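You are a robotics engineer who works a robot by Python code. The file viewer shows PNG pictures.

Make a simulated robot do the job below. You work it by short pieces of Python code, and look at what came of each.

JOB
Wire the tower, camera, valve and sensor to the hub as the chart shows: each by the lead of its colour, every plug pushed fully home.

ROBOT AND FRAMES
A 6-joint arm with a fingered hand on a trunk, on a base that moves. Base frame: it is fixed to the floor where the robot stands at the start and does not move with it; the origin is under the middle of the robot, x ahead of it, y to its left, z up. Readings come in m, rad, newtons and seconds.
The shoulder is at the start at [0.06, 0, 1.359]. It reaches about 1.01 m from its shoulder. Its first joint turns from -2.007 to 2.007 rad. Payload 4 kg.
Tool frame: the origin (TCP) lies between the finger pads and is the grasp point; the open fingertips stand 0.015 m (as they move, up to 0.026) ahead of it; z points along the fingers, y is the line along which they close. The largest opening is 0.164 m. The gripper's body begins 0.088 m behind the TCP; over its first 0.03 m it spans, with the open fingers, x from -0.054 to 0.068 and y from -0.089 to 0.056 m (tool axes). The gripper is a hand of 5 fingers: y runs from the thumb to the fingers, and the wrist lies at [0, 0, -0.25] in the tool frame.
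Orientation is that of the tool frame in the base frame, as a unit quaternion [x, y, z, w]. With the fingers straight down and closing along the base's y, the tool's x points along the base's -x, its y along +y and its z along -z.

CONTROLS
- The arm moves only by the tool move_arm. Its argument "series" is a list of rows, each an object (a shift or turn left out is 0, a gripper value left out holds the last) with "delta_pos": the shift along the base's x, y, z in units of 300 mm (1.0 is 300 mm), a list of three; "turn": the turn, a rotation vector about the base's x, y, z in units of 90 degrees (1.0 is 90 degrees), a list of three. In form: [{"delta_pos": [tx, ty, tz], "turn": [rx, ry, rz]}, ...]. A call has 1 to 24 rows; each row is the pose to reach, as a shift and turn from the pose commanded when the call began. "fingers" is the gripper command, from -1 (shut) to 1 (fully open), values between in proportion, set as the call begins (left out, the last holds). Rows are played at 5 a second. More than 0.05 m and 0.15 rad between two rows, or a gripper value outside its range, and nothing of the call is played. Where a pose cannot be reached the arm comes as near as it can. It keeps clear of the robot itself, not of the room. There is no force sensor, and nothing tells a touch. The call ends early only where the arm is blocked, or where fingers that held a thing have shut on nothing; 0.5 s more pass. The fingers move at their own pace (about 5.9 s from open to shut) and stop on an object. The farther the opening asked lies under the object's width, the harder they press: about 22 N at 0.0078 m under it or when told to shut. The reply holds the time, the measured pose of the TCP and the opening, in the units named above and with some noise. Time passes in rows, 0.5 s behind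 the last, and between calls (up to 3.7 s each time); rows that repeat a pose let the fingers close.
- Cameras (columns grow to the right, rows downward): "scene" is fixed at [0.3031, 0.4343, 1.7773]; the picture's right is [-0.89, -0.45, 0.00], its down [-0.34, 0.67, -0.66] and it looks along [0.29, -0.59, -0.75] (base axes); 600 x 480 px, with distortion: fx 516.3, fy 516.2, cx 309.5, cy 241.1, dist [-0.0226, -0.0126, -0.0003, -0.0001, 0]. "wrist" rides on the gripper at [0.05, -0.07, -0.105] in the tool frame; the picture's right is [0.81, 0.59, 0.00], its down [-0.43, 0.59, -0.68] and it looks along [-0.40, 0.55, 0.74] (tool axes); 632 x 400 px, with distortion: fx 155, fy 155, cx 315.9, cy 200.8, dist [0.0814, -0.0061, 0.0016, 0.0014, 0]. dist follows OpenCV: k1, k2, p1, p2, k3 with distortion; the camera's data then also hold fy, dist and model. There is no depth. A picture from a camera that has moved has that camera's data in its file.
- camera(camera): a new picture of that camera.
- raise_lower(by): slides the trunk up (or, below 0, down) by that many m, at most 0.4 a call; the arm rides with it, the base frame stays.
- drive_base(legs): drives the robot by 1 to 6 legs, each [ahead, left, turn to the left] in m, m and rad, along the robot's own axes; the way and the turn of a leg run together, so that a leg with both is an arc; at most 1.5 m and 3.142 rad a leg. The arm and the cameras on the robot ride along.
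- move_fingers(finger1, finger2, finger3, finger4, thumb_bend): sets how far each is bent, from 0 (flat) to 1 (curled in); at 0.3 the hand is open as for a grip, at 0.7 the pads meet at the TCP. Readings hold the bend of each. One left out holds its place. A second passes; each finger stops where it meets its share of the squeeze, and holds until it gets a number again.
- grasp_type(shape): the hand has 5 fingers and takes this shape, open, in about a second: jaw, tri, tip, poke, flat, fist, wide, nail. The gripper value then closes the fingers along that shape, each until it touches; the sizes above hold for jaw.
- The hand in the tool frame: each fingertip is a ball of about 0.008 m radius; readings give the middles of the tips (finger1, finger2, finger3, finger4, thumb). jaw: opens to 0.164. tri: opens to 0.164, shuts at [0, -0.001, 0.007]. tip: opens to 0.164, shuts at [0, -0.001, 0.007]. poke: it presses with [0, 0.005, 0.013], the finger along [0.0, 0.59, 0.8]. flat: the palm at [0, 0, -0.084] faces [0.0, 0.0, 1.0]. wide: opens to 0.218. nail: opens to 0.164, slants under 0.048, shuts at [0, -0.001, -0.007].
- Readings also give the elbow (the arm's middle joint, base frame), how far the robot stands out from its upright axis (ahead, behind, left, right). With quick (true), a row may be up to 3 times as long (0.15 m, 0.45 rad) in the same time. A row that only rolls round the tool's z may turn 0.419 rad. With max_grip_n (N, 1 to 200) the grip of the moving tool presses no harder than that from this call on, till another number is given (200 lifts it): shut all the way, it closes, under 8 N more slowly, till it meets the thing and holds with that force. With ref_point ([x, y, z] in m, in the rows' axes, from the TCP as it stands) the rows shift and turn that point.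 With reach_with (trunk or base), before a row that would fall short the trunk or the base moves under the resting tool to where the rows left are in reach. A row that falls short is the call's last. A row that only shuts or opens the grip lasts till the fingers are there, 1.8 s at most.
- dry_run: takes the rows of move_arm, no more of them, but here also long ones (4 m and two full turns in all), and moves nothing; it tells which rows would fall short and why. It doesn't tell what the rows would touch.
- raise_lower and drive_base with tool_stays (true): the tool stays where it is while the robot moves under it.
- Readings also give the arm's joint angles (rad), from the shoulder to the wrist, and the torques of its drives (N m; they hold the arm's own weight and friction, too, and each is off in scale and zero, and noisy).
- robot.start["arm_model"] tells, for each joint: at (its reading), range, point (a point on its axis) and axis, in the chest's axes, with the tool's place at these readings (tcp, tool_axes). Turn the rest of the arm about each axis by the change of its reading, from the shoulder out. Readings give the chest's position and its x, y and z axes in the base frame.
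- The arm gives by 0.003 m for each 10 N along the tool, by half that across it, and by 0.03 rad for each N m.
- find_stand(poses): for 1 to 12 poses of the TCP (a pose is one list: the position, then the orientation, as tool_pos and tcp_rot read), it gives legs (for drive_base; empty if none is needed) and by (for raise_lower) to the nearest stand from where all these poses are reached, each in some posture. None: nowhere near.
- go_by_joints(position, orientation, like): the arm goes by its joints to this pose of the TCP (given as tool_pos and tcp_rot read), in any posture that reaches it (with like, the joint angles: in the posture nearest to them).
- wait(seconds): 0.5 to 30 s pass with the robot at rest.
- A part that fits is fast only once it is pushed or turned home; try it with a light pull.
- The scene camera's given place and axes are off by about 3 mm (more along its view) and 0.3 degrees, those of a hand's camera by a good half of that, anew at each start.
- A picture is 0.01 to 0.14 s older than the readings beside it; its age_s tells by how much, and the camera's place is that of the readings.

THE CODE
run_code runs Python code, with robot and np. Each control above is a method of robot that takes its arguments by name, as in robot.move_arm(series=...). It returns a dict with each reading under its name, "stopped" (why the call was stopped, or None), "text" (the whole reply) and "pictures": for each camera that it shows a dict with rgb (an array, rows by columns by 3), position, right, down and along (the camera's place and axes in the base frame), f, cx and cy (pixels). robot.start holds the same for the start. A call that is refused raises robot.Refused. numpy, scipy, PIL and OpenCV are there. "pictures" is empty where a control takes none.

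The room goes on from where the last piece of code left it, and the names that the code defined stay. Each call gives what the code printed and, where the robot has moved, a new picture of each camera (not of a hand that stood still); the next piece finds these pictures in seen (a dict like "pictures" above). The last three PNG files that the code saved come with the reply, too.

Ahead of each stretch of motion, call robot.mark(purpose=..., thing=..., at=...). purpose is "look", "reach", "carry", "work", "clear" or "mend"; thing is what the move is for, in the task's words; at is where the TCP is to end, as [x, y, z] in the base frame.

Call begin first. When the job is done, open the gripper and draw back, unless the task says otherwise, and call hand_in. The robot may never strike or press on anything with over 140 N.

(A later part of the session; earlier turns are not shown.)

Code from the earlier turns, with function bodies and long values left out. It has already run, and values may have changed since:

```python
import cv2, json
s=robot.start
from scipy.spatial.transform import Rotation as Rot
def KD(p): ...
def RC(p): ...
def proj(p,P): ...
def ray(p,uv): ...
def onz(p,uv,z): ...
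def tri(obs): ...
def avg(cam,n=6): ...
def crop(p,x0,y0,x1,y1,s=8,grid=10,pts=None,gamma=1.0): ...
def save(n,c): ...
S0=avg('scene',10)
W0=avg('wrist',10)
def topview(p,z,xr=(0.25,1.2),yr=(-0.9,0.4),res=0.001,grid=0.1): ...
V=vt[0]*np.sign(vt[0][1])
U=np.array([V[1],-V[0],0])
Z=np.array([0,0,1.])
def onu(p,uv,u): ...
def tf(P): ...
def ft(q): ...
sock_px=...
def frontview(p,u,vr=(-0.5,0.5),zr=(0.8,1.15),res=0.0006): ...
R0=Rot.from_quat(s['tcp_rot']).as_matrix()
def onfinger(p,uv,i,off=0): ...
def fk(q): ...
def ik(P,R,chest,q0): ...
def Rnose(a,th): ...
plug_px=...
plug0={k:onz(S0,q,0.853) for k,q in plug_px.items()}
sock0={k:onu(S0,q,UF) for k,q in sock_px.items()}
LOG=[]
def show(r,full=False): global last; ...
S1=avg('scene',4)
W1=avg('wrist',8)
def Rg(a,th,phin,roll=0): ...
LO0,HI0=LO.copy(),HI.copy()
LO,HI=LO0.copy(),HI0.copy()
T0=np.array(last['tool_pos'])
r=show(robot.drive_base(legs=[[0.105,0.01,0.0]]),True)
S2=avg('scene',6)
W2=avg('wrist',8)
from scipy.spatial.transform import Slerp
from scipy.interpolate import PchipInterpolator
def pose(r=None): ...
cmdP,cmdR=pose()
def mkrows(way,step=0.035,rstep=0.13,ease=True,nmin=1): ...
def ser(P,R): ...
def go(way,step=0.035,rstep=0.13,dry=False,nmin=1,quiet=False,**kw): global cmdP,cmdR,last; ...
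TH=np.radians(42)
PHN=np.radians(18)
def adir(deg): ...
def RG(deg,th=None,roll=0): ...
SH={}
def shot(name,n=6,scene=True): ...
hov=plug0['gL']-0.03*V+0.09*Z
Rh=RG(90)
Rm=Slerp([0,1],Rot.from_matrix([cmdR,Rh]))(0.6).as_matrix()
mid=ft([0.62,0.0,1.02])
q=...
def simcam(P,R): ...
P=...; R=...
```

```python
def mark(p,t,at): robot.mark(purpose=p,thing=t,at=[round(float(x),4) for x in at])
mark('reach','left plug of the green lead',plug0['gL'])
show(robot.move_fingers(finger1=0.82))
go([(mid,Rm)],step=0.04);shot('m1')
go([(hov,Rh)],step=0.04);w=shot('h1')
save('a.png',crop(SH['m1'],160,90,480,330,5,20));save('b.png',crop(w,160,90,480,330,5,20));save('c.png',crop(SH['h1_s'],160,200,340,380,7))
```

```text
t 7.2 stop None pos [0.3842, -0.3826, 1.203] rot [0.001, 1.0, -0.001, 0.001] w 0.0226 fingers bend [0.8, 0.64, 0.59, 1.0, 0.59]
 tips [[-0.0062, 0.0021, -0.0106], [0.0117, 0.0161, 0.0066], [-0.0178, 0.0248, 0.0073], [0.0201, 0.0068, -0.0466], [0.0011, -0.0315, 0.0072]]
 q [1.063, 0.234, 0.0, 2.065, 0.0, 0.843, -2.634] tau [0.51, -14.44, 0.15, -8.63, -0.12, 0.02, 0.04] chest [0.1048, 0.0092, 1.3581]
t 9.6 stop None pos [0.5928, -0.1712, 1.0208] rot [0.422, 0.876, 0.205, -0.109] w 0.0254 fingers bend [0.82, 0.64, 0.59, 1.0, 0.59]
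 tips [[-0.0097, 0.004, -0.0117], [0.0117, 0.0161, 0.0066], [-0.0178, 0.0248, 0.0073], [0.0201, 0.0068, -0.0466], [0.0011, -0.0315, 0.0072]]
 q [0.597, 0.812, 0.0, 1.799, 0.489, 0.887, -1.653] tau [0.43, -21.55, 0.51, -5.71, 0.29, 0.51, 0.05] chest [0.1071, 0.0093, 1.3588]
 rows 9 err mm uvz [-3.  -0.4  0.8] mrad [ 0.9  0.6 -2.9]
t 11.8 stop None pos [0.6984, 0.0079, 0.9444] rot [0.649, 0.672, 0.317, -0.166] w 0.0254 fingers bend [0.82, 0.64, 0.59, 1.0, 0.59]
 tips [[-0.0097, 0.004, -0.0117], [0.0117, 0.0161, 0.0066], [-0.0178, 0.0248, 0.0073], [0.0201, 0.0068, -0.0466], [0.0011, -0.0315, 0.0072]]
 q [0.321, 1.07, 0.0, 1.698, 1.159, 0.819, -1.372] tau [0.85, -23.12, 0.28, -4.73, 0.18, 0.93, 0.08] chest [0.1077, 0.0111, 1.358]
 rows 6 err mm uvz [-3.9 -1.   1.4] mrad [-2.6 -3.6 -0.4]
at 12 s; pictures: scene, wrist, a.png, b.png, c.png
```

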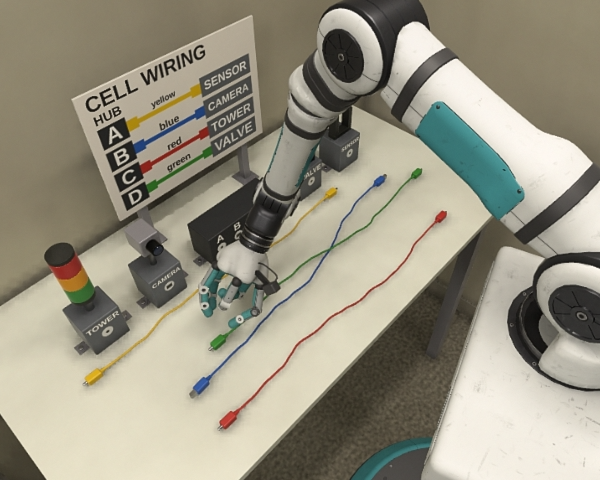

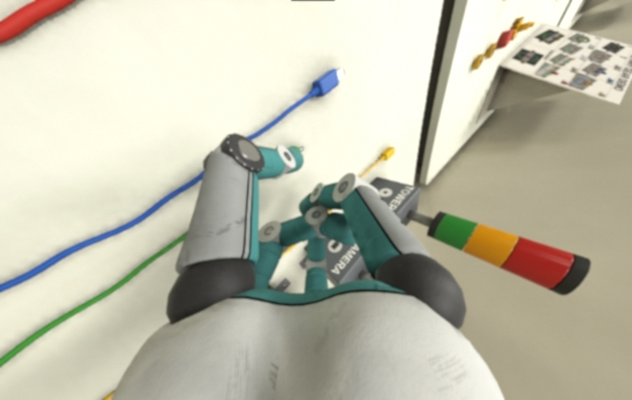

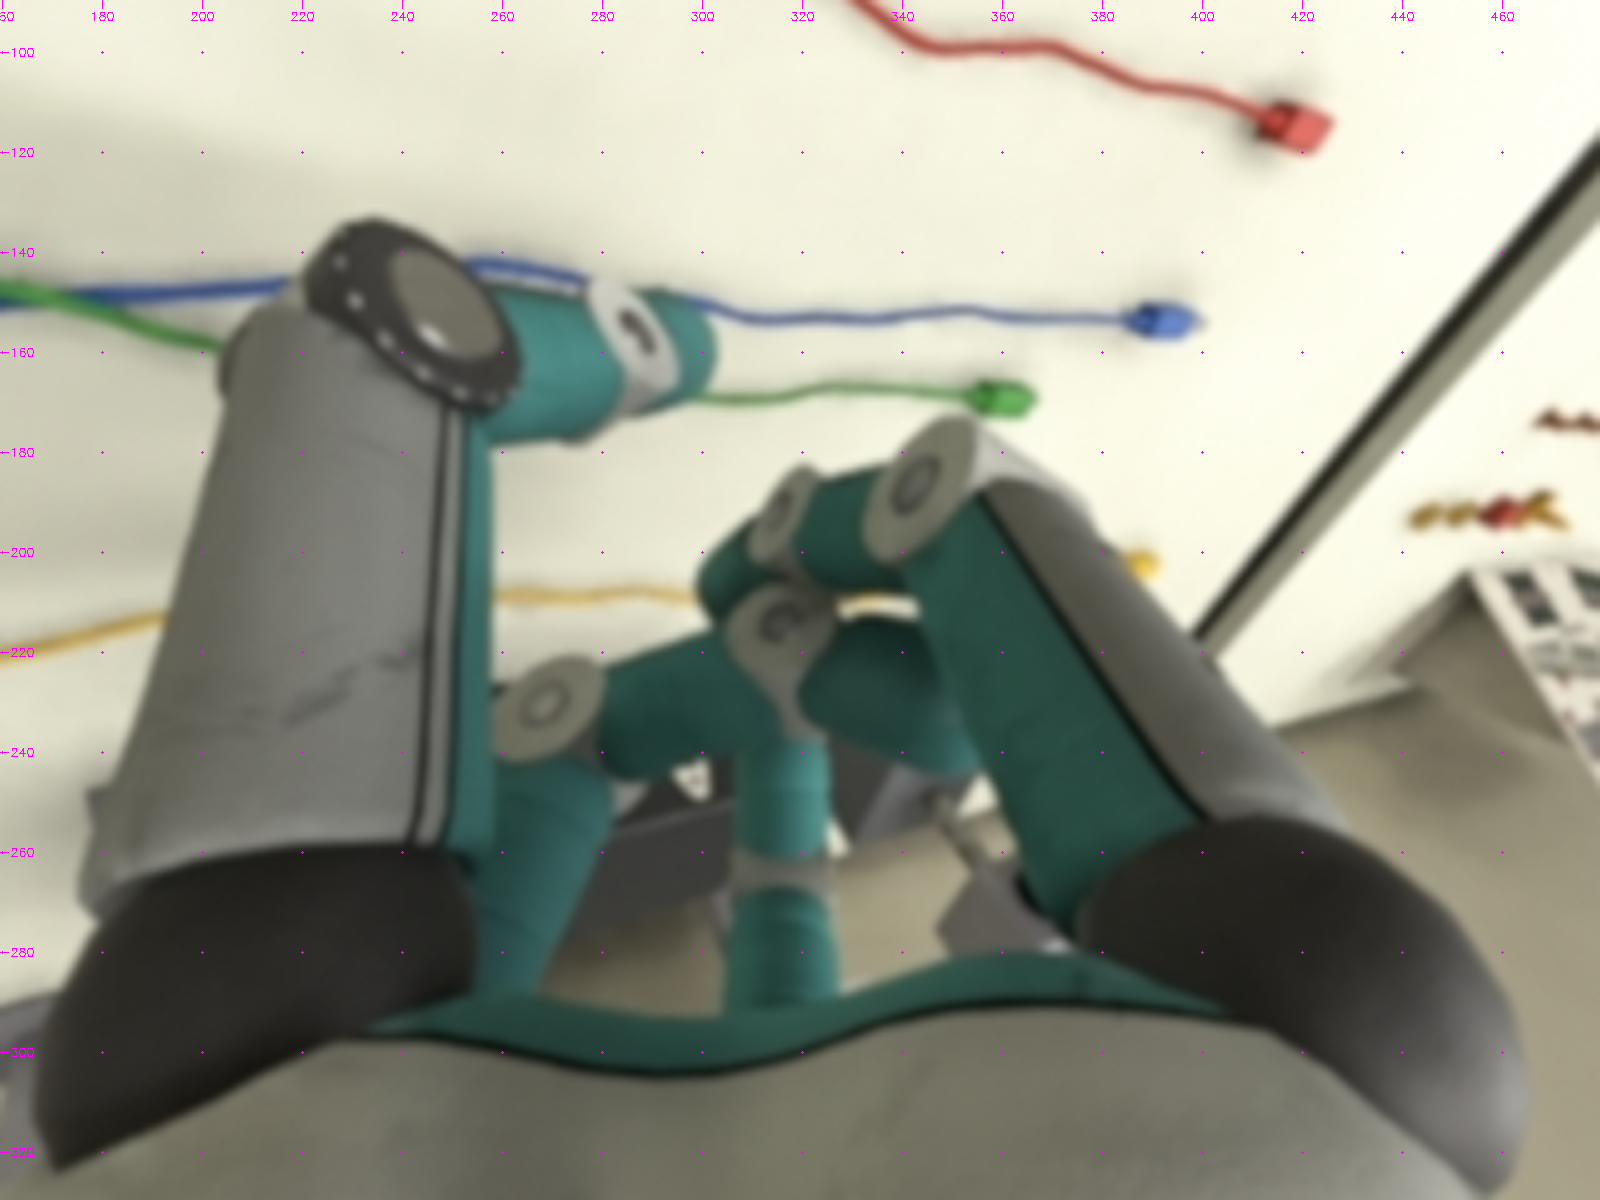

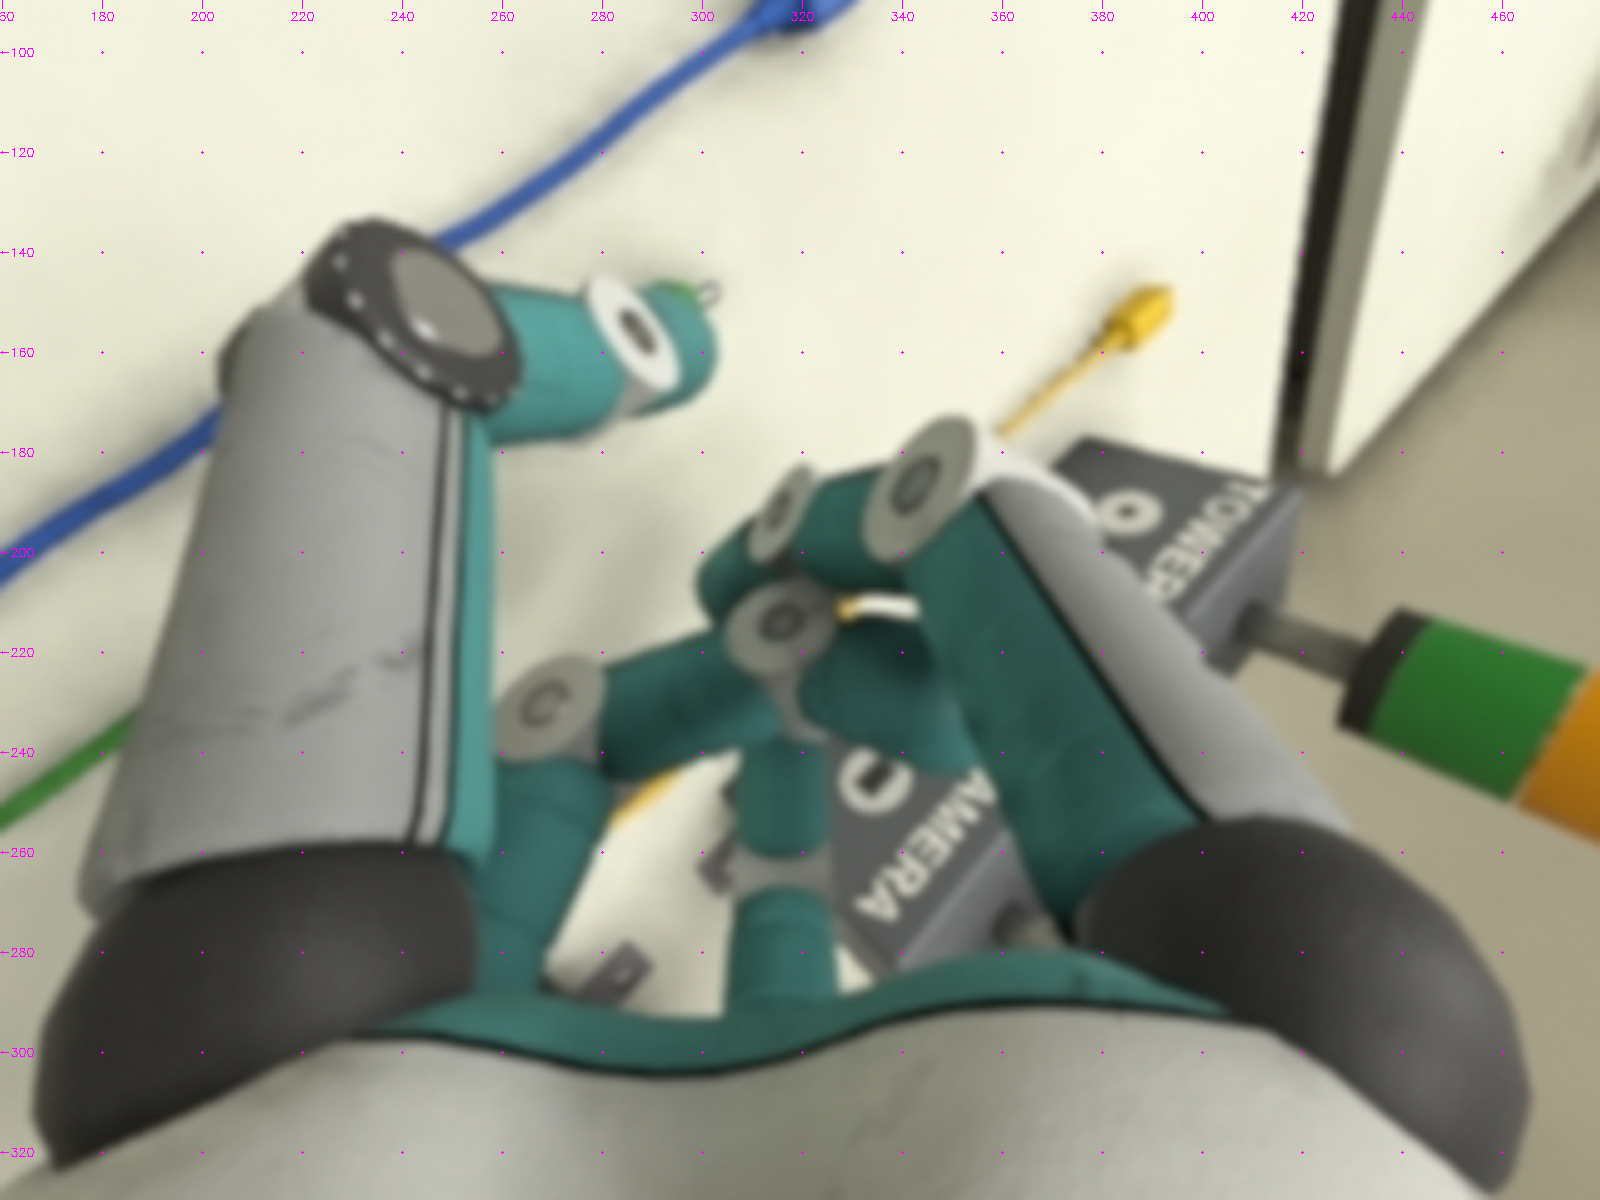

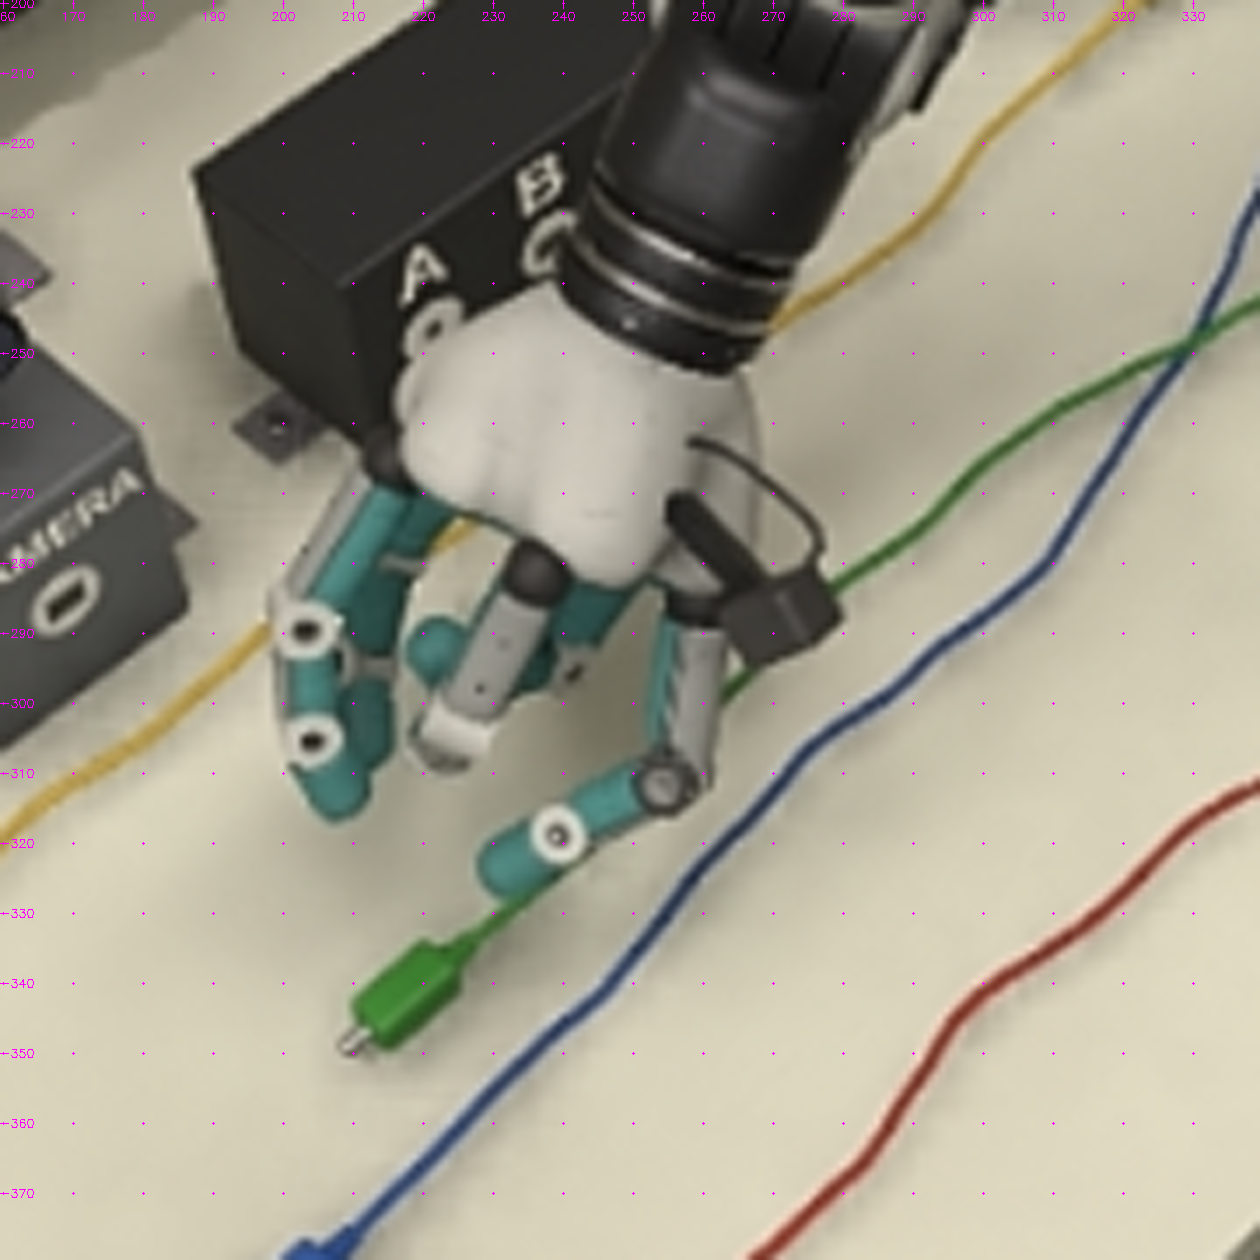

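```python
r=show(robot.raise_lower(by=-0.4,tool_stays=True),True)
w=shot('h2')
p,Rm_=pose();print((tf(p-cmdP)*1e3).round(1),(Rot.from_matrix(Rm_@cmdR.T).as_rotvec()*1e3).round(1))
save('a.png',crop(SH['m1'],0,0,632,400,2,40))
```

```text
t 18.2 stop None pos [0.6979, 0.0076, 0.9447] rot [0.649, 0.672, 0.317, -0.167] w 0.0254 fingers bend [0.82, 0.64, 0.59, 1.0, 0.59]
 tips [[-0.0097, 0.004, -0.0117], [0.0117, 0.0161, 0.0066], [-0.0178, 0.0248, 0.0073], [0.0201, 0.0068, -0.0466], [0.0011, -0.0315, 0.0072]]
 q [0.323, 0.286, 0.0, 1.775, 0.785, 1.237, -0.688] tau [0.44, -16.24, 0.35, -9.6, 0.86, 0.33, 0.04] chest [0.1058, 0.0093, 0.9599]
time: 18.2
tool_pos: [0.6979, 0.0076, 0.9447]
tcp_rot: [0.649, 0.672, 0.317, -0.167]
gripper_width: 0.0254
shape: fingers
bend: [0.82, 0.64, 0.59, 1.0, 0.59]
fingertips: [[-0.0097, 0.004, -0.0117], [0.0117, 0.0161, 0.0066], [-0.0178, 0.0248, 0.0073], [0.0201, 0.0068, -0.0466], [0.0011, -0.0315, 0.0072]]
joint angles: [0.323, 0.286, 0.0, 1.775, 0.785, 1.237, -0.688]
joint torques: [0.44, -16.24, 0.35, -9.6, 0.86, 0.33, 0.04]
elbow: [0.2917, -0.0329, 1.2866]
trunk travel left (down, up): [-0.487, 0.503]
robot x, y, heading: [0.1021, 0.0085, 0.002]
stands out: [0.653, 0.31, 0.308, 0.308]
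chest position: [0.1058, 0.0093, 0.9599]
chest axes: [[1.0, -0.0017, -0.0013], [0.0017, 1.0, -0.0004], [0.0013, 0.0004, 1.0]]
[-4.3 -1.5  1.7] [-1.3 -2.3  0.2]
at 18 s; pictures: scene, wrist, a.png
```

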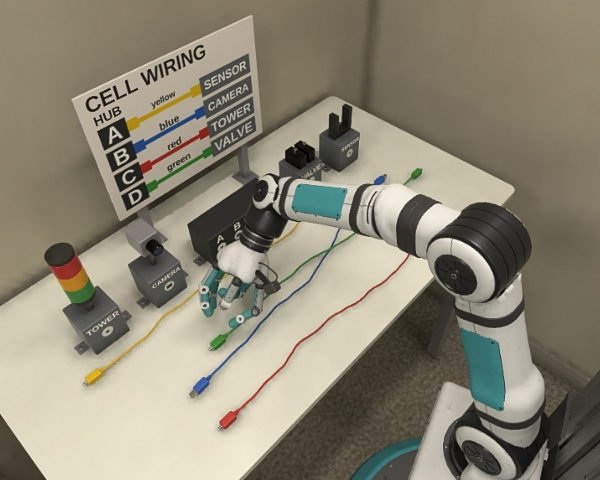

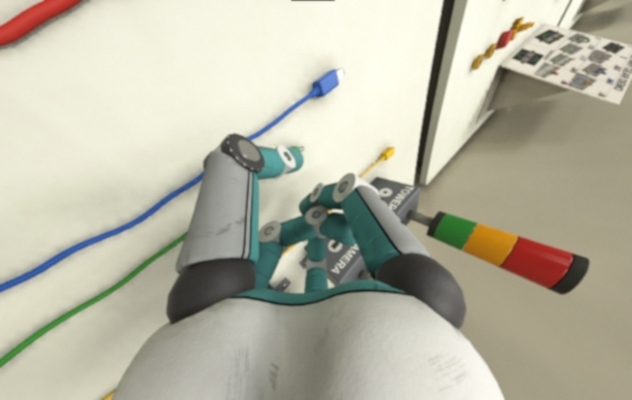

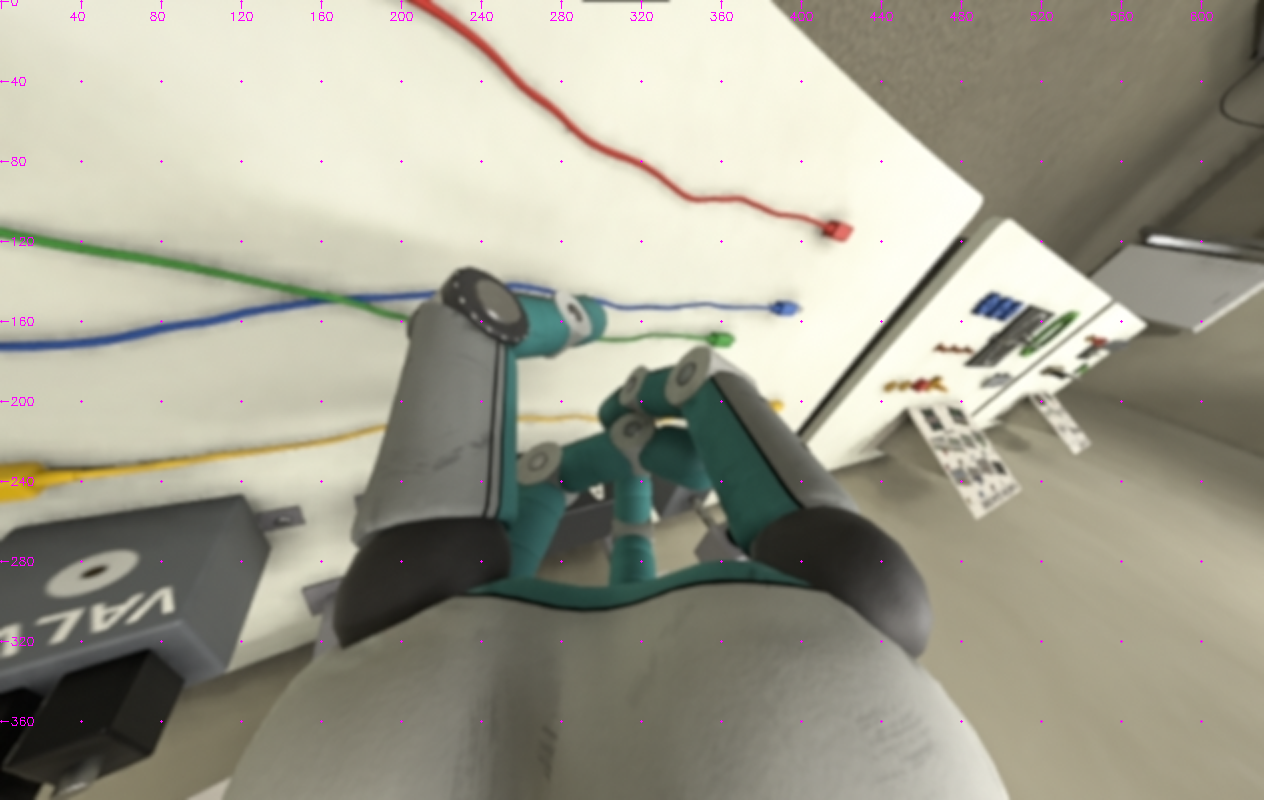

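```python
import time
# wrist mount as given
ms=[];mr=[]
for k in['w0','w1','w2','m1','h1','h2']:
    p,R=pose(SH[k]['r']);ms.append(R.T@(SH[k]['position']-p));mr.append(R.T@RC(SH[k]))
MP=np.mean(ms,0);MR=Rot.from_matrix(mr).mean().as_matrix();print(MP,np.std(ms,0))
def rv(v):
    return cv2.Rodrigues(np.asarray(v,float))[0]
PAR={};PRI={}
def addp(n,v,sig): PAR[n]=np.atleast_1d(np.array(v,float));PRI[n]=(PAR[n].copy(),np.ones(len(PAR[n]))*sig)
addp('wm',np.zeros(6),[.002]*3+[.003]*3);addp('sc',np.zeros(6),[.004]*3+[.006]*3)
def toolread(name):
    w=SH[name]
    if 'TR' not in w: w['TR']=RC(w)@MR.T;w['TP']=np.array(w['r']['tool_pos'])
    return w['TP'],w['TR']
def toolpose(name,Q=None):
    Q=Q or PAR;p,R=toolread(name)
    if 'T'+name not in Q: return p,R
    d=Q['T'+name];return p+d[:3],rv(d[3:])@R
RS0=RC(S0)
def campose(view,Q=None):
    Q=Q or PAR
    if view.endswith('_s'): return S0['position']+Q['sc'][:3],rv(Q['sc'][3:])@RS0
    p,R=toolpose(view,Q);return p+R@(MP+Q['wm'][:3]),R@rv(Q['wm'][3:])@MR
def cam(view):
    c=dict(SH[view]);p,R=campose(view);c.update(position=p,right=R[:,0],down=R[:,1],along=R[:,2]);return c
def addview(n): addp('T'+n,np.zeros(6),[.0006]*3+[.0012]*3)
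for k in['w0','w1','w2','m1','h1','h2']: addview(k)
def camrays(view,uv):
    K,D=KD(SH[view]);n=cv2.undistortPointsIter(np.array(uv,float).reshape(-1,1,2),K,D,None,None,(3,100,1e-10)).reshape(-1,2)
    d=np.c_[n,np.ones(len(n))];return d/np.linalg.norm(d,axis=1)[:,None]
def solve(blocks,free,iters=6,cs=1.5,verbose=True):
    off={};n=0
    for k in free: off[k]=n;n+=len(PAR[k])
    for it in range(iters):
        H=np.zeros((n,n));g=np.zeros(n);tot=[]
        for k in free:
            i=slice(off[k],off[k]+len(PAR[k]));w=1/PRI[k][1]**2;H[i,i]+=np.diag(w);g[i]+=w*(PAR[k]-PRI[k][0])
        for f,deps in blocks:
            deps=[d for d in deps if d in off]
            if not deps: continue
            r0=f(PAR);tot.append(r0);cols=[];J=[]
            for d in deps:
                for j in range(len(PAR[d])):
                    o=PAR[d][j];PAR[d][j]=o+2e-5;J.append((f(PAR)-r0)/2e-5);PAR[d][j]=o;cols.append(off[d]+j)
            J=np.array(J).T;w=1/(1+(r0/cs)**2)
            H[np.ix_(cols,cols)]+=J.T@(J*w[:,None]);g[cols]+=J.T@(w*r0)
        dx=-np.linalg.solve(H,g)
        for k in free: PAR[k]+=dx[off[k]:off[k]+len(PAR[k])]
        if np.abs(dx).max()<1e-5: break
    C=np.linalg.inv(H);sd=np.sqrt(np.diag(C))
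    if verbose: print('median |r|',np.median(np.abs(np.concatenate(tot))).round(3))
    return {k:sd[off[k]:off[k]+len(PAR[k])] for k in free}
PO={'w0_s':{**plug_px,**sock_px},
'w0':{'gR':(153.8,61.2),'rR':(243.7,91.5),'sensor':(133.5,138.2),'gL':(297.6,240),'rL':(328.7,244.8),'yL':(294,262.5)},
'w1':{'bR':(178,119.5)},'m1':{'rL':(418.5,114.8),'bL':(392.5,153.5),'gL':(360.5,169.2),'valve':(46.5,285.7)},
'h1':{'bL':(325.5,83),'yL':(388,152.8),'tower':(385,191.8),'camera':(335,244.5)}}
TO={'w0_s':{0:(576.5,153.7),1:(548.5,183.3),2:(485,164.3),3:(479.3,127.3),4:(533,122)},'w2_s':{1:(469,143.7),2:(451,142),4:(468.7,126.7)},'h1_s':{1:(207.6,312.3),4:(232.2,323.4)},'w1':{4:(285,151.5)},'w2':{4:(292,159),0:(332,168.5),1:(338,191.5)}}
blocks=[]
for k,v in {**plug0,**sock0}.items(): addp('X'+k,v,.1)
def ptblock(view,uv,fn,deps,sig=.5):
    d=camrays(view,uv)[0];e1=np.cross([0,1,0],d);e1/=np.linalg.norm(e1);E=np.array([e1,np.cross(d,e1)])*SH[view]['f']/sig
    def f(Q):
        p,R=campose(view,Q);x=(fn(Q)-p)@R;return E@x/np.linalg.norm(x)
    return f,list(set(deps+(['sc'] if view.endswith('_s') else ['wm','T'+view])))
for v,o in PO.items():
    for k,uv in o.items(): blocks.append(ptblock(v,uv,lambda Q,k=k:Q['X'+k],['X'+k]))
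def tipw(n,i,Q):
    p,R=toolpose(n,Q);return p+R@np.array(SH[n]['r']['fingertips'][i])
tipblocks=[]
for v,o in TO.items():
    n=v.replace('_s','')
    for i,uv in o.items(): tipblocks.append(ptblock(v,uv,lambda Q,n=n,i=i:tipw(n,i,Q),['T'+n],.5 if v.endswith('_s') else 1.))
sd=solve(blocks+tipblocks,list(PAR),15,cs=4)
for k in PAR: print(k,(tf(PAR[k]).round(4) if k[0]=='X' else (PAR[k]*1e3).round(1)),(sd[k]*1e3).round(1))
print([ (b[0](PAR)).round(1).tolist() for b in tipblocks])
```

```text
[ 0.0500399  -0.07046853 -0.10504027] [0.00077756 0.00148918 0.00062697]
median |r| 0.174
wm [-0.5  1.8  0.6 -2.6 -2.   0.7] [0.6 0.7 1.1 2.1 2.  2.2]
sc [-1.2 -7.  -5.7 -2.4 -3.2 -9.2] [2.7 2.3 2.2 2.6 2.2 2.1]
Tw0 [ 0.3 -0.1  0.6  0.6 -0.2  0.1] [0.5 0.6 0.5 1.1 1.1 1.1]
Tw1 [ 0. -0.  0. -0. -0. -0.] [0.6 0.6 0.6 1.2 1.2 1.2]
Tw2 [-0.3  0.2 -0.3 -0.1  0.   0.1] [0.5 0.6 0.5 1.2 1.2 1.2]
Tm1 [-0.2 -0.1 -0.2 -0.3  0.2  0.1] [0.6 0.6 0.6 1.2 1.2 1.2]
Th1 [ 0.2  0.2  0.1 -0.  -0.  -0.1] [0.6 0.6 0.6 1.2 1.2 1.2]
Th2 [0. 0. 0. 0. 0. 0.] [0.6 0.6 0.6 1.2 1.2 1.2]
XyL [0.7824 0.4342 0.8697] [1.9 1.4 2. ]
XyR [ 0.7855 -0.2667  0.8563] [28.4 67.3 68.4]
XgL [0.6645 0.2246 0.8685] [1.3 1.2 1.8]
XgR [ 0.6578 -0.463   0.8702] [2.  3.  3.4]
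XbL [0.6177 0.3076 0.8682] [1.1 1.1 1.6]
XbR [ 0.7129 -0.3735  0.8689] [2.  2.6 3.1]
XrL [0.5309 0.3188 0.8673] [1.2 1.3 1.9]
XrR [ 0.5238 -0.3714  0.8689] [1.4 2.  2.7]
Xtower [0.8224 0.3645 0.9053] [2.1 1.2 1.9]
Xcamera [0.8206 0.2154 0.9056] [2.3 1.1 2. ]
XA [0.8305 0.0635 0.8917] [43.5 50.5 74.5]
XB [0.83   0.0126 0.8913] [41.6 53.8 73.4]
XC [ 0.8295 -0.0377  0.892 ] [39.7 56.8 72.1]
XD [ 0.829  -0.089   0.8918] [37.8 59.7 70.8]
Xvalve [ 0.8154 -0.2227  0.9072] [3.7 5.1 4.9]
Xsensor [ 0.8155 -0.3738  0.9064] [2.3 2.7 3. ]
[[-1.4, 0.1], [-0.1, -0.2], [-0.3, 0.7], [2.7, 1.1], [0.4, 0.3], [-1.2, -1.5], [-0.1, -1.0], [0.8, 1.1], [2.0, -0.6], [-0.9, 0.0], [0.5, 0.5], [1.4, -0.5], [-0.6, 0.4], [-1.3, -0.4]]
at 18 s; pictures: none, as the robot has not moved
```

```python
for k,m in zip(['w0','w1','w2','m1','h1','h2'],ms):
    p,R=toolread(k);print(k,(R.T@(SH[k]['position']-p)).round(4),((SH[k]['position']-p-R@np.array([.05,-.07,-.105]))*1e3).round(1),SH[k+'_s']['position'],SH[k+'_s']['right'])
def ovl(view,box,s,curves,pts=None,gamma=1.):
    c=crop(SH[view],*box,s=s,grid=20 if box[2]-box[0]>130 else 10,gamma=gamma);x0,y0=max(0,int(box[0])),max(0,int(box[1]))
    T=lambda q:np.round(((np.clip(np.array(q),-3e3,3e3)-[x0,y0]+.5)*s-.5)*4).astype(np.int32)
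    for q in curves: cv2.polylines(c,[T(q)],True,(255,0,255),1,cv2.LINE_AA,2)
    if pts is not None:
        for q in pts: cv2.circle(c,tuple(int(x) for x in T(q)),5,(0,255,255),-1,cv2.LINE_AA,2)
    return c
save('a.png',np.hstack([crop(SH['h1'],295,55,355,115,12),crop(SH['h1'],360,165,420,225,12)]))
save('b.png',crop(SH['m1'],0,220,160,340,9))
```

```text
w0 [ 0.0496 -0.0721 -0.1051] [ 0.4 -2.1  0.1] [0.3031 0.4343 1.7773] [-0.8949 -0.4462  0.    ]
w1 [ 0.0496 -0.072  -0.105 ] [ 0.4 -2.   0. ] [0.3031 0.4343 1.7773] [-0.8949 -0.4462  0.    ]
w2 [ 0.0514 -0.0716 -0.1043] [-1.4 -1.6 -0.7] [0.3031 0.4343 1.7773] [-0.8949 -0.4462  0.    ]
m1 [ 0.0499 -0.0693 -0.1056] [0.6 0.1 0.7] [0.3031 0.4343 1.7773] [-0.8949 -0.4462  0.    ]
h1 [ 0.0491 -0.0699 -0.104 ] [ 0.4 -0.1 -1.3] [0.3031 0.4343 1.7773] [-0.8949 -0.4462  0.    ]
h2 [ 0.0507 -0.068  -0.1062] [ 1.7 -0.3  1.7] [0.3031 0.4343 1.7773] [-0.8949 -0.4462  0.    ]
at 18 s; pictures: a.png, b.png
```

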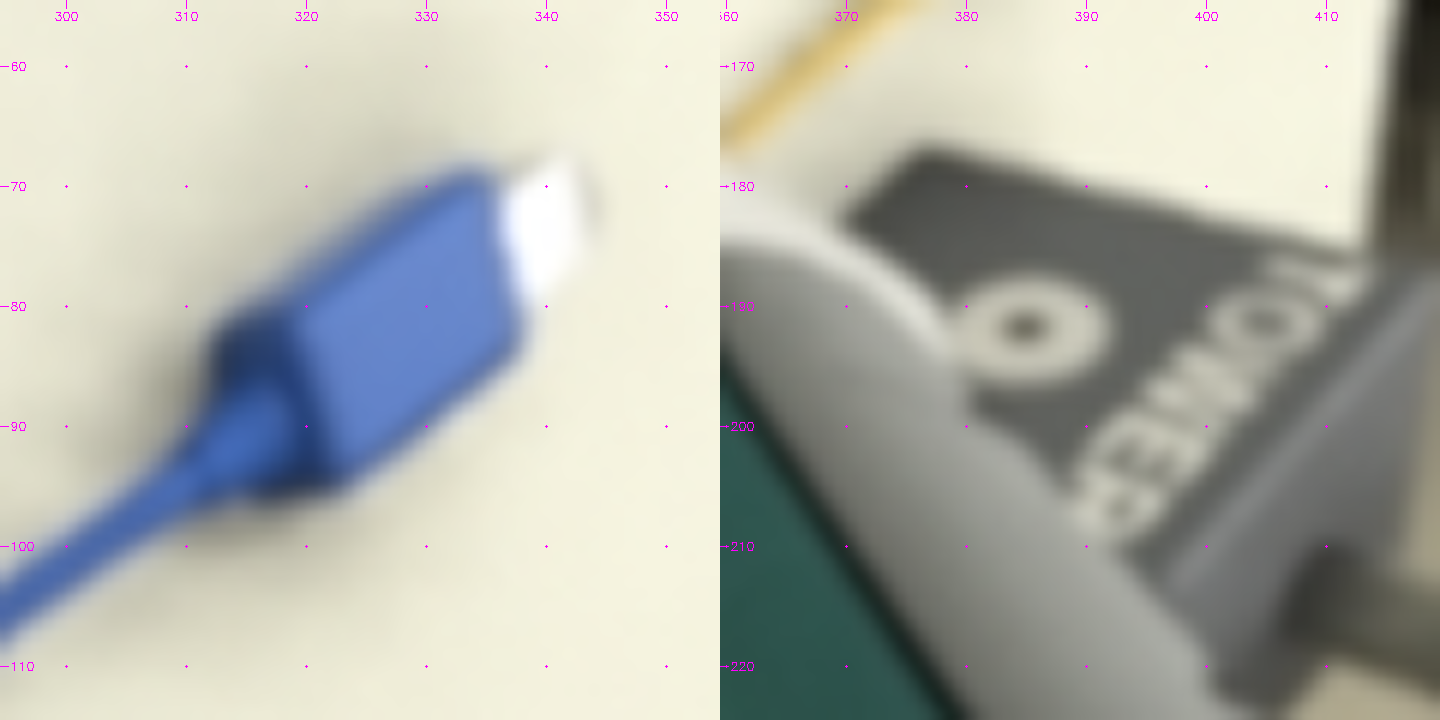

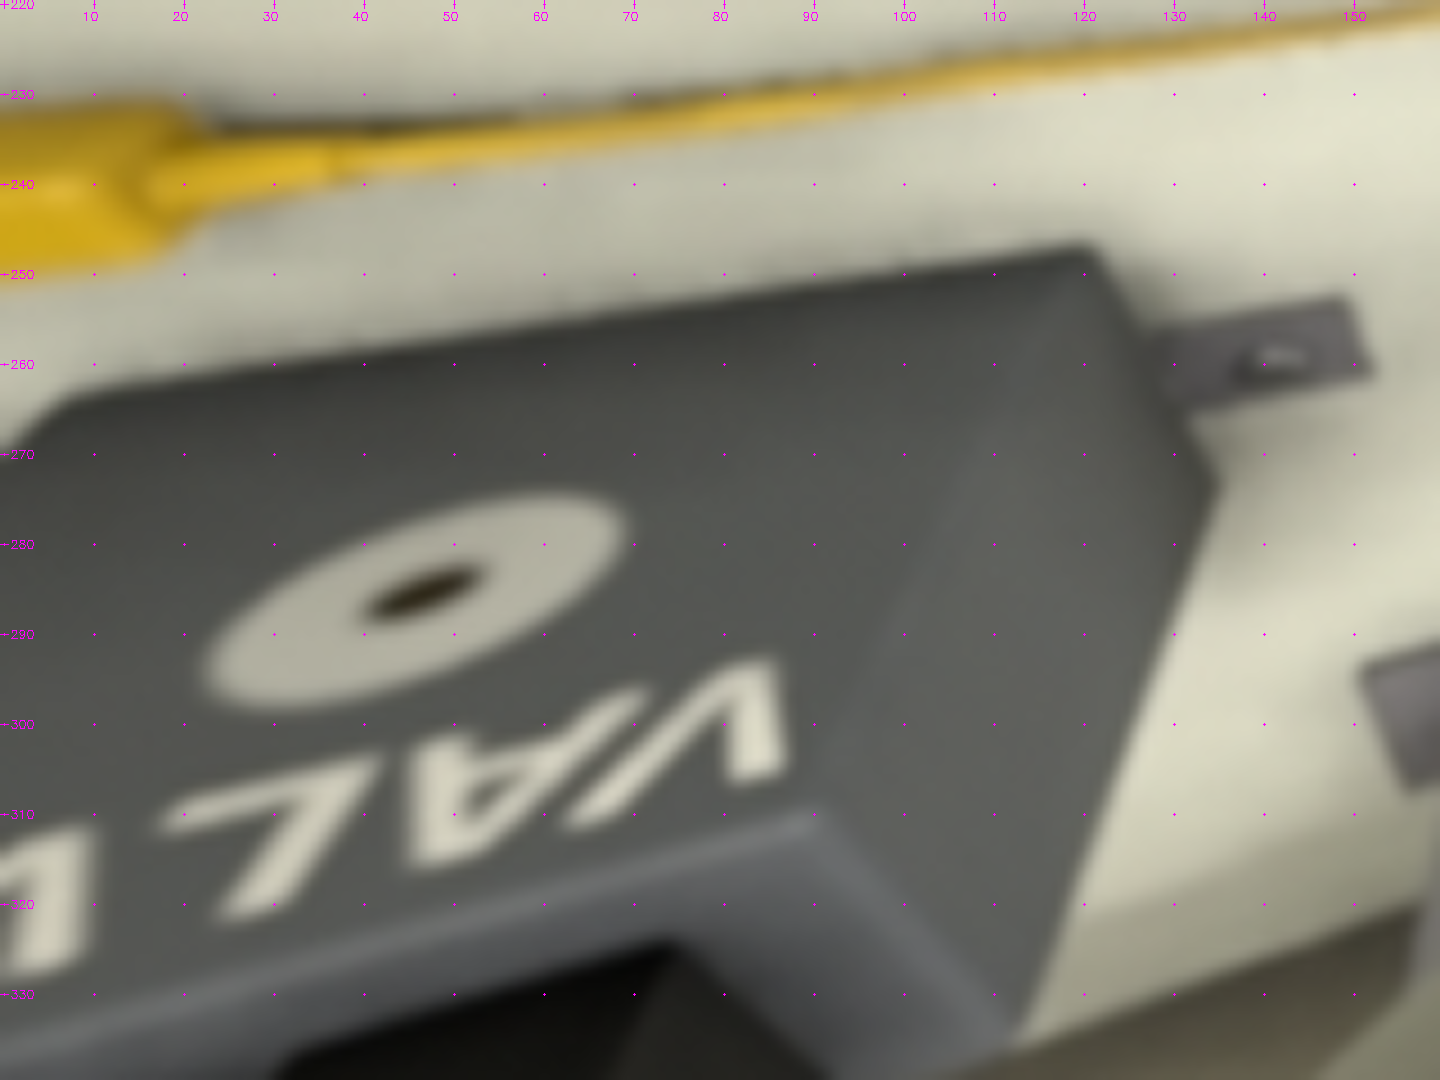

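```python
from scipy.ndimage import map_coordinates, gaussian_filter1d
def fib(n):
    i=np.arange(n)+.5;ph=np.arccos(1-2*i/n);th=np.pi*(1+5**.5)*i;return np.c_[np.cos(th)*np.sin(ph),np.sin(th)*np.sin(ph),np.cos(ph)]
SPH=fib(400);SP2=np.vstack([fib(50),np.eye(3),-np.eye(3)])
COR=np.array([[i,j,k] for i in(-1,1) for j in(-1,1) for k in(-1,1)],float)
def rbox(h,r): return ((COR*(np.array(h)-r))[:,None]+r*SP2).reshape(-1,3)
an=np.linspace(0,2*np.pi,48,endpoint=False);CIR=np.c_[0*an,np.cos(an),np.sin(an)]
def hullplanes(X):
    n=X[:,:2]/X[:,2:];h=cv2.convexHull(((n-n.mean(0))*1e3).astype(np.float32),returnPoints=False).ravel()
    A=X[h];N=np.cross(A,np.roll(A,-1,0));N/=np.linalg.norm(N,axis=1)[:,None]+1e-30
    if (N@X.mean(0)).mean()>0:N=-N
    return A,N
def projc(view,X):
    K,D=KD(SH[view]);return cv2.projectPoints(np.array(X,float).reshape(-1,1,3),np.zeros(3),np.zeros(3),K,D)[0].reshape(-1,2)
def outline(view,P,sp=1.):
    p,R=campose(view);X=(P-p)@R
    if X[:,2].min()<0.01 or np.abs(X[:,:2]/X[:,2:]).max()>2.6: return None
    A,N=hullplanes(X);A=A/A[:,2:];B=np.roll(A,-1,0)
    d=np.vstack([A[i]+(B[i]-A[i])*np.linspace(0,1,max(1,int(np.linalg.norm(B[i]-A[i])*SH[view]['f'])),endpoint=False)[:,None] for i in range(len(A))])
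    uv=projc(view,np.vstack([d,d[:1]]));L=np.r_[0,np.cumsum(np.linalg.norm(np.diff(uv,axis=0),axis=1))]
    t=np.linspace(0,L[-1],max(10,int(L[-1]/sp)),endpoint=False);return np.c_[np.interp(t,L,uv[:,0]),np.interp(t,L,uv[:,1])]
CH={'r':[1,-1,0],'g':[0,1,-1.13],'b':[0,-.9,1],'y':[1,0,-1.14],'w':[.33,.34,.33],'k':[-.33,-.34,-.33],'t':[-1,.5,.55]}
def samp(im,q): return map_coordinates(im,[q[...,1],q[...,0]],order=3,mode='nearest')
def edges(view,P,ch,rad=2.,thr=6,mask=None,sp=1.):
    o=outline(view,P,sp)
    if o is None: return np.zeros((0,2))
    t=np.roll(o,-1,0)-np.roll(o,1,0);n=np.c_[t[:,1],-t[:,0]];n/=np.linalg.norm(n,axis=1)[:,None]
    if ((o-o.mean(0))*n).sum()<0:n=-n
    H,W=SH[view]['rgb'].shape[:2]
    ok=(o[:,0]>3)&(o[:,0]<W-4)&(o[:,1]>3)&(o[:,1]<H-4);o=o[ok];n=n[ok]
    if mask is not None and len(o): ok=mask[o[:,1].round().astype(int),o[:,0].round().astype(int)]==0;o=o[ok];n=n[ok]
    if len(o)<3: return np.zeros((0,2))
    x0,y0=np.maximum(0,o.min(0)-14).astype(int);x1,y1=(o.max(0)+15).astype(int)
    im=SH[view]['rgbf'][y0:y1,x0:x1]
    im=im@np.array(CH[ch]) if ch in 'wk' else 150*(im@np.array(CH[ch]))/(im.max(2)*.35+100)
    ss=np.arange(-rad-1.5,rad+1.51,.1);pr=samp(im,o[:,None]+n[:,None]*ss[None,:,None]-[x0,y0])
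    g=-gaussian_filter1d(pr,5,axis=1,order=1,mode='nearest')*10;g=g[:,15:-15];ss=ss[15:-15];i=g.argmax(1)
    ok=(i>0)&(i<len(ss)-1)&(g.max(1)>thr)
    return (o+n*ss[i][:,None])[ok]
def eblock(view,fn,deps,ch,rad=2.,thr=6,mask=None,sig=.5,sp=1.,bias=None):
    e=edges(view,fn(PAR),ch,rad,thr,mask,sp)
    if len(e)<4: return None
    d=camrays(view,e);F=SH[view]['f'];bk=None if bias is None else bias+('S' if view.endswith('_s') else 'W')
    if bk and bk not in PAR: addp(bk,0,.3)
    cz=d[:,2]**1.5
    def f(Q):
        p,R=campose(view,Q);A,N=hullplanes((fn(Q)-p)@R);return ((d@N.T).max(1)*F-(Q[bk][0]*cz if bk else 0))/sig
    f.e=e;f.view=view;f.fn=fn
    return f,list(set(deps+(['sc'] if view.endswith('_s') else ['wm','T'+view])+([bk] if bk else [])))
# world model
addp('zt',.862,.02);addp('face',[0.8185,-0.009],[.02,.05]);addp('sh',.0425,.005);addp('ring',[.0125,.0033,0.0003],[.002,.001,.0005]);addp('box',[.078,.088,.07,.208],.005)
for k,v in dict(tower=.3645,camera=.2154,hub=-.004,valve=-.2235,sensor=-.3738).items(): addp('v'+k,v,.02)
addp('pitch',.05,.003)
def FR(Q):
    a=Q['face'][1];u=np.cos(a)*U+np.sin(a)*V;return np.stack([u,np.cross(Z,u),Z],1)
def sock(k,Q=None):
    Q=Q or PAR;v=Q['vhub'][0]+(1.5-'ABCD'.index(k))*Q['pitch'][0] if k in 'ABCD' else Q['v'+k][0]
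    return FR(Q)@[Q['face'][0]-Q['ring'][2],v,Q['zt'][0]+Q['sh'][0]]
def ringP(k,Q,i=0): return sock(k,Q)+Q['ring'][i]*CIR@FR(Q).T
def boxP(k,Q):
    w,h,d,wh=Q['box'];w=wh if k=='hub' else w
    return (rbox([d/2,w/2,h/2],.002)+[Q['face'][0]+d/2,Q['v'+k][0],Q['zt'][0]+h/2])@FR(Q).T
sdeps=lambda k:['zt','face','sh','ring']+(['vhub','pitch'] if k in 'ABCD' else ['v'+k])
addp('dimr',[.03,.014,.013],.003);addp('dimb',[.03,.016,.012],.003)
dk=lambda k:'dimb' if k[0]=='b' else 'dimr'
for k in plug0:
    X=tf(onz(cam('w0_s'),plug_px[k],.8687));addp('P'+k,[X[0],X[1],np.pi/2*(1 if k[1]=='L' else -1)],[.02,.02,.3])
def plugT(k,Q=None):
    Q=Q or PAR;u,v,a=Q['P'+k];x=np.cos(a)*U+np.sin(a)*V;return ft([u,v,Q['zt'][0]+Q[dk(k)][2]/2]),np.stack([x,np.cross(Z,x),Z],1)
def plugP(k,Q): p,R=plugT(k,Q);return p+rbox(Q[dk(k)]/2,.002)@R.T
def polymask(polys,dil=3):
    m=np.zeros((400,632),np.uint8)
    for q in polys: cv2.fillPoly(m,[np.array(q,np.int32)],1)
    return cv2.dilate(m,cv2.getStructuringElement(cv2.MORPH_ELLIPSE,(2*dil+1,)*2))
palm=[(112,400),(130,360),(170,322),(166,290),(176,262),(255,270),(270,287),(350,285),(400,253),(435,256),(466,300),(460,325),(505,400)]
thumbo=[(176,270),(203,160),(221,142),(234,133),(252,140),(256,146),(298,147),(304,160),(297,170),(258,180),(258,290)]
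tuck=[(258,226),(274,220),(300,213),(299,203),(320,182),(335,182),(350,172),(376,190),(430,257),(375,280),(355,245),(326,238),(328,290),(304,295),(306,238),(284,248),(269,290),(250,290)]
MK={'w0':polymask([palm,[(150,150),(170,105),(190,60),(215,52),(238,75),(235,150),(255,270),(160,290)],[(305,235),(325,235),(328,290),(305,290)]])}
MK['w1']=polymask([palm,[(170,270),(187,150),(215,122),(296,140),(296,165),(255,175),(258,290)]]);MK['w2']=MK['m1']=MK['h1']=MK['h2']=polymask([palm,thumbo,tuck])
def worldblocks(view,rings,boxes,plugs,rad):
    m=MK.get(view);B=[]
    for k in rings: B.append(eblock(view,lambda Q,k=k:ringP(k,Q),sdeps(k),'w',min(rad,1.5),10,m,sig=.35,bias='br'))
    for k in boxes: B.append(eblock(view,lambda Q,k=k:boxP(k,Q),['zt','face','box','v'+k],'k',rad,18,m,sig=.6,sp=2.,bias='bb'))
    for k in plugs: B.append(eblock(view,lambda Q,k=k:plugP(k,Q),['zt',dk(k),'P'+k],k[0],rad,8,m,sig=.6,bias='bp'))
    return [b for b in B if b]
BX=['tower','camera','hub','valve','sensor']
VIS={'w0_s':(list(sock0),BX,list(plug0)),'w0':(['sensor'],['sensor'],['gR','rR']),'w1':(['sensor'],['sensor'],['gR','rR','bR']),'w2':(['sensor'],['sensor','valve'],['gR','rR','bR']),'m1':(['valve'],['valve'],['rL','bL','gL','yR']),'h1':(['tower','camera'],['tower'],['bL','yL']),'h2':(['tower','camera'],['tower'],['bL','yL'])}
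for it,rad in enumerate([2.5,1.5,1.2]):
    t0=time.time();EB={v:worldblocks(v,*a,rad) for v,a in VIS.items()}
    sd=solve(sum(EB.values(),[])+tipblocks+(blocks if it==0 else []),[k for k in PAR if k[0]!='X' or it==0],5,cs=1.);print(time.time()-t0)
for k in sd: print(k,(PAR[k]*1e3).round(1),(sd[k]*1e3).round(1))
def showfit(view,box,s,B=None,extra=[],gamma=1.):
    B=EB[view] if B is None else B
    cs=[outline(view,b[0].fn(PAR)) for b in B]+[outline(view,x) for x in extra]
    return ovl(view,box,s,[c for c in cs if c is not None],np.vstack([b[0].e for b in B]) if B else None,gamma)
save('a.png',showfit('w0_s',(50,100,460,440),4));save('b.png',showfit('m1',(0,90,440,350),4));save('c.png',showfit('h1',(280,50,440,290),5))
```

```text
median |r| 0.155
0.7327847480773926
median |r| 0.13
0.691087007522583
median |r| 0.128
0.7121741771697998
wm [ 0.2  1.9  0.1 -0.  -1.1  1. ] [0.6 0.5 0.7 1.6 1.2 1.5]
sc [-1.2 -6.8 -5.6 -2.4 -3.  -8.6] [1.7 1.4 1.4 1.4 1.3 1.5]
Tw0 [ 0.4 -0.1  0.4  0.3 -0.1  0.4] [0.4 0.5 0.5 1.  0.9 0.9]
Tw1 [ 0.4  0.1  0.1  0.1 -0.4  0.3] [0.5 0.5 0.5 1.1 1.  1. ]
Tw2 [-0.5 -0.1  0.  -0.3  0.3 -1. ] [0.4 0.4 0.5 1.  1.  0.9]
Tm1 [-0.5 -0.2 -0.  -0.3  0.3 -0. ] [0.4 0.5 0.4 0.9 1.1 1. ]
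Th1 [ 0.3  0.2 -0.3  0.2 -0.5 -0.2] [0.4 0.4 0.4 1.  1.1 1. ]
Th2 [ 0.1  0.3 -0.2 -0.2  0.   0.4] [0.4 0.4 0.4 1.  1.1 1. ]
zt [861.] [1.]
face [819.9  -7.5] [0.8 1.5]
sh [44.2] [0.3]
ring [11.8  3.3  0.6] [0.2 1.  0.3]
box [ 79.   88.6  73.6 208.5] [0.5 0.5 0.5 0.7]
vtower [371.2] [1.3]
vcamera [221.4] [1.2]
vhub [1.8] [1.2]
vvalve [-218.1] [1.4]
vsensor [-368.] [1.6]
pitch [50.] [0.2]
dimr [30. 15. 15.] [0.4 0.4 0.4]
dimb [29.3 14.6 15.1] [0.5 0.3 0.5]
PyL [ 782.8  434.4 1573.2] [ 0.9  1.  24.1]
PyR [  777.6  -254.2 -1574.7] [ 0.9  0.8 35.1]
PgL [ 664.1  224.3 1566.5] [ 0.6  0.7 28.3]
PgR [  658.9  -463.5 -1572.4] [ 0.9  0.9 24.8]
PbL [ 617.4  307.6 1654.1] [ 0.6  0.7 10.7]
PbR [  714.1  -373.3 -1555.4] [ 0.9  0.8 31.7]
PrL [ 530.1  318.2 1569.4] [ 0.6  0.8 22.2]
PrR [  524.2  -370.8 -1563.6] [ 0.7  0.8 20.6]
brS [89.8] [57.7]
bbS [77.3] [110.8]
bpS [-240.] [90.1]
brW [302.4] [90.8]
bbW [-110.4] [132.5]
bpW [-511.4] [99.3]
at 18 s; pictures: a.png, b.png, c.png
```

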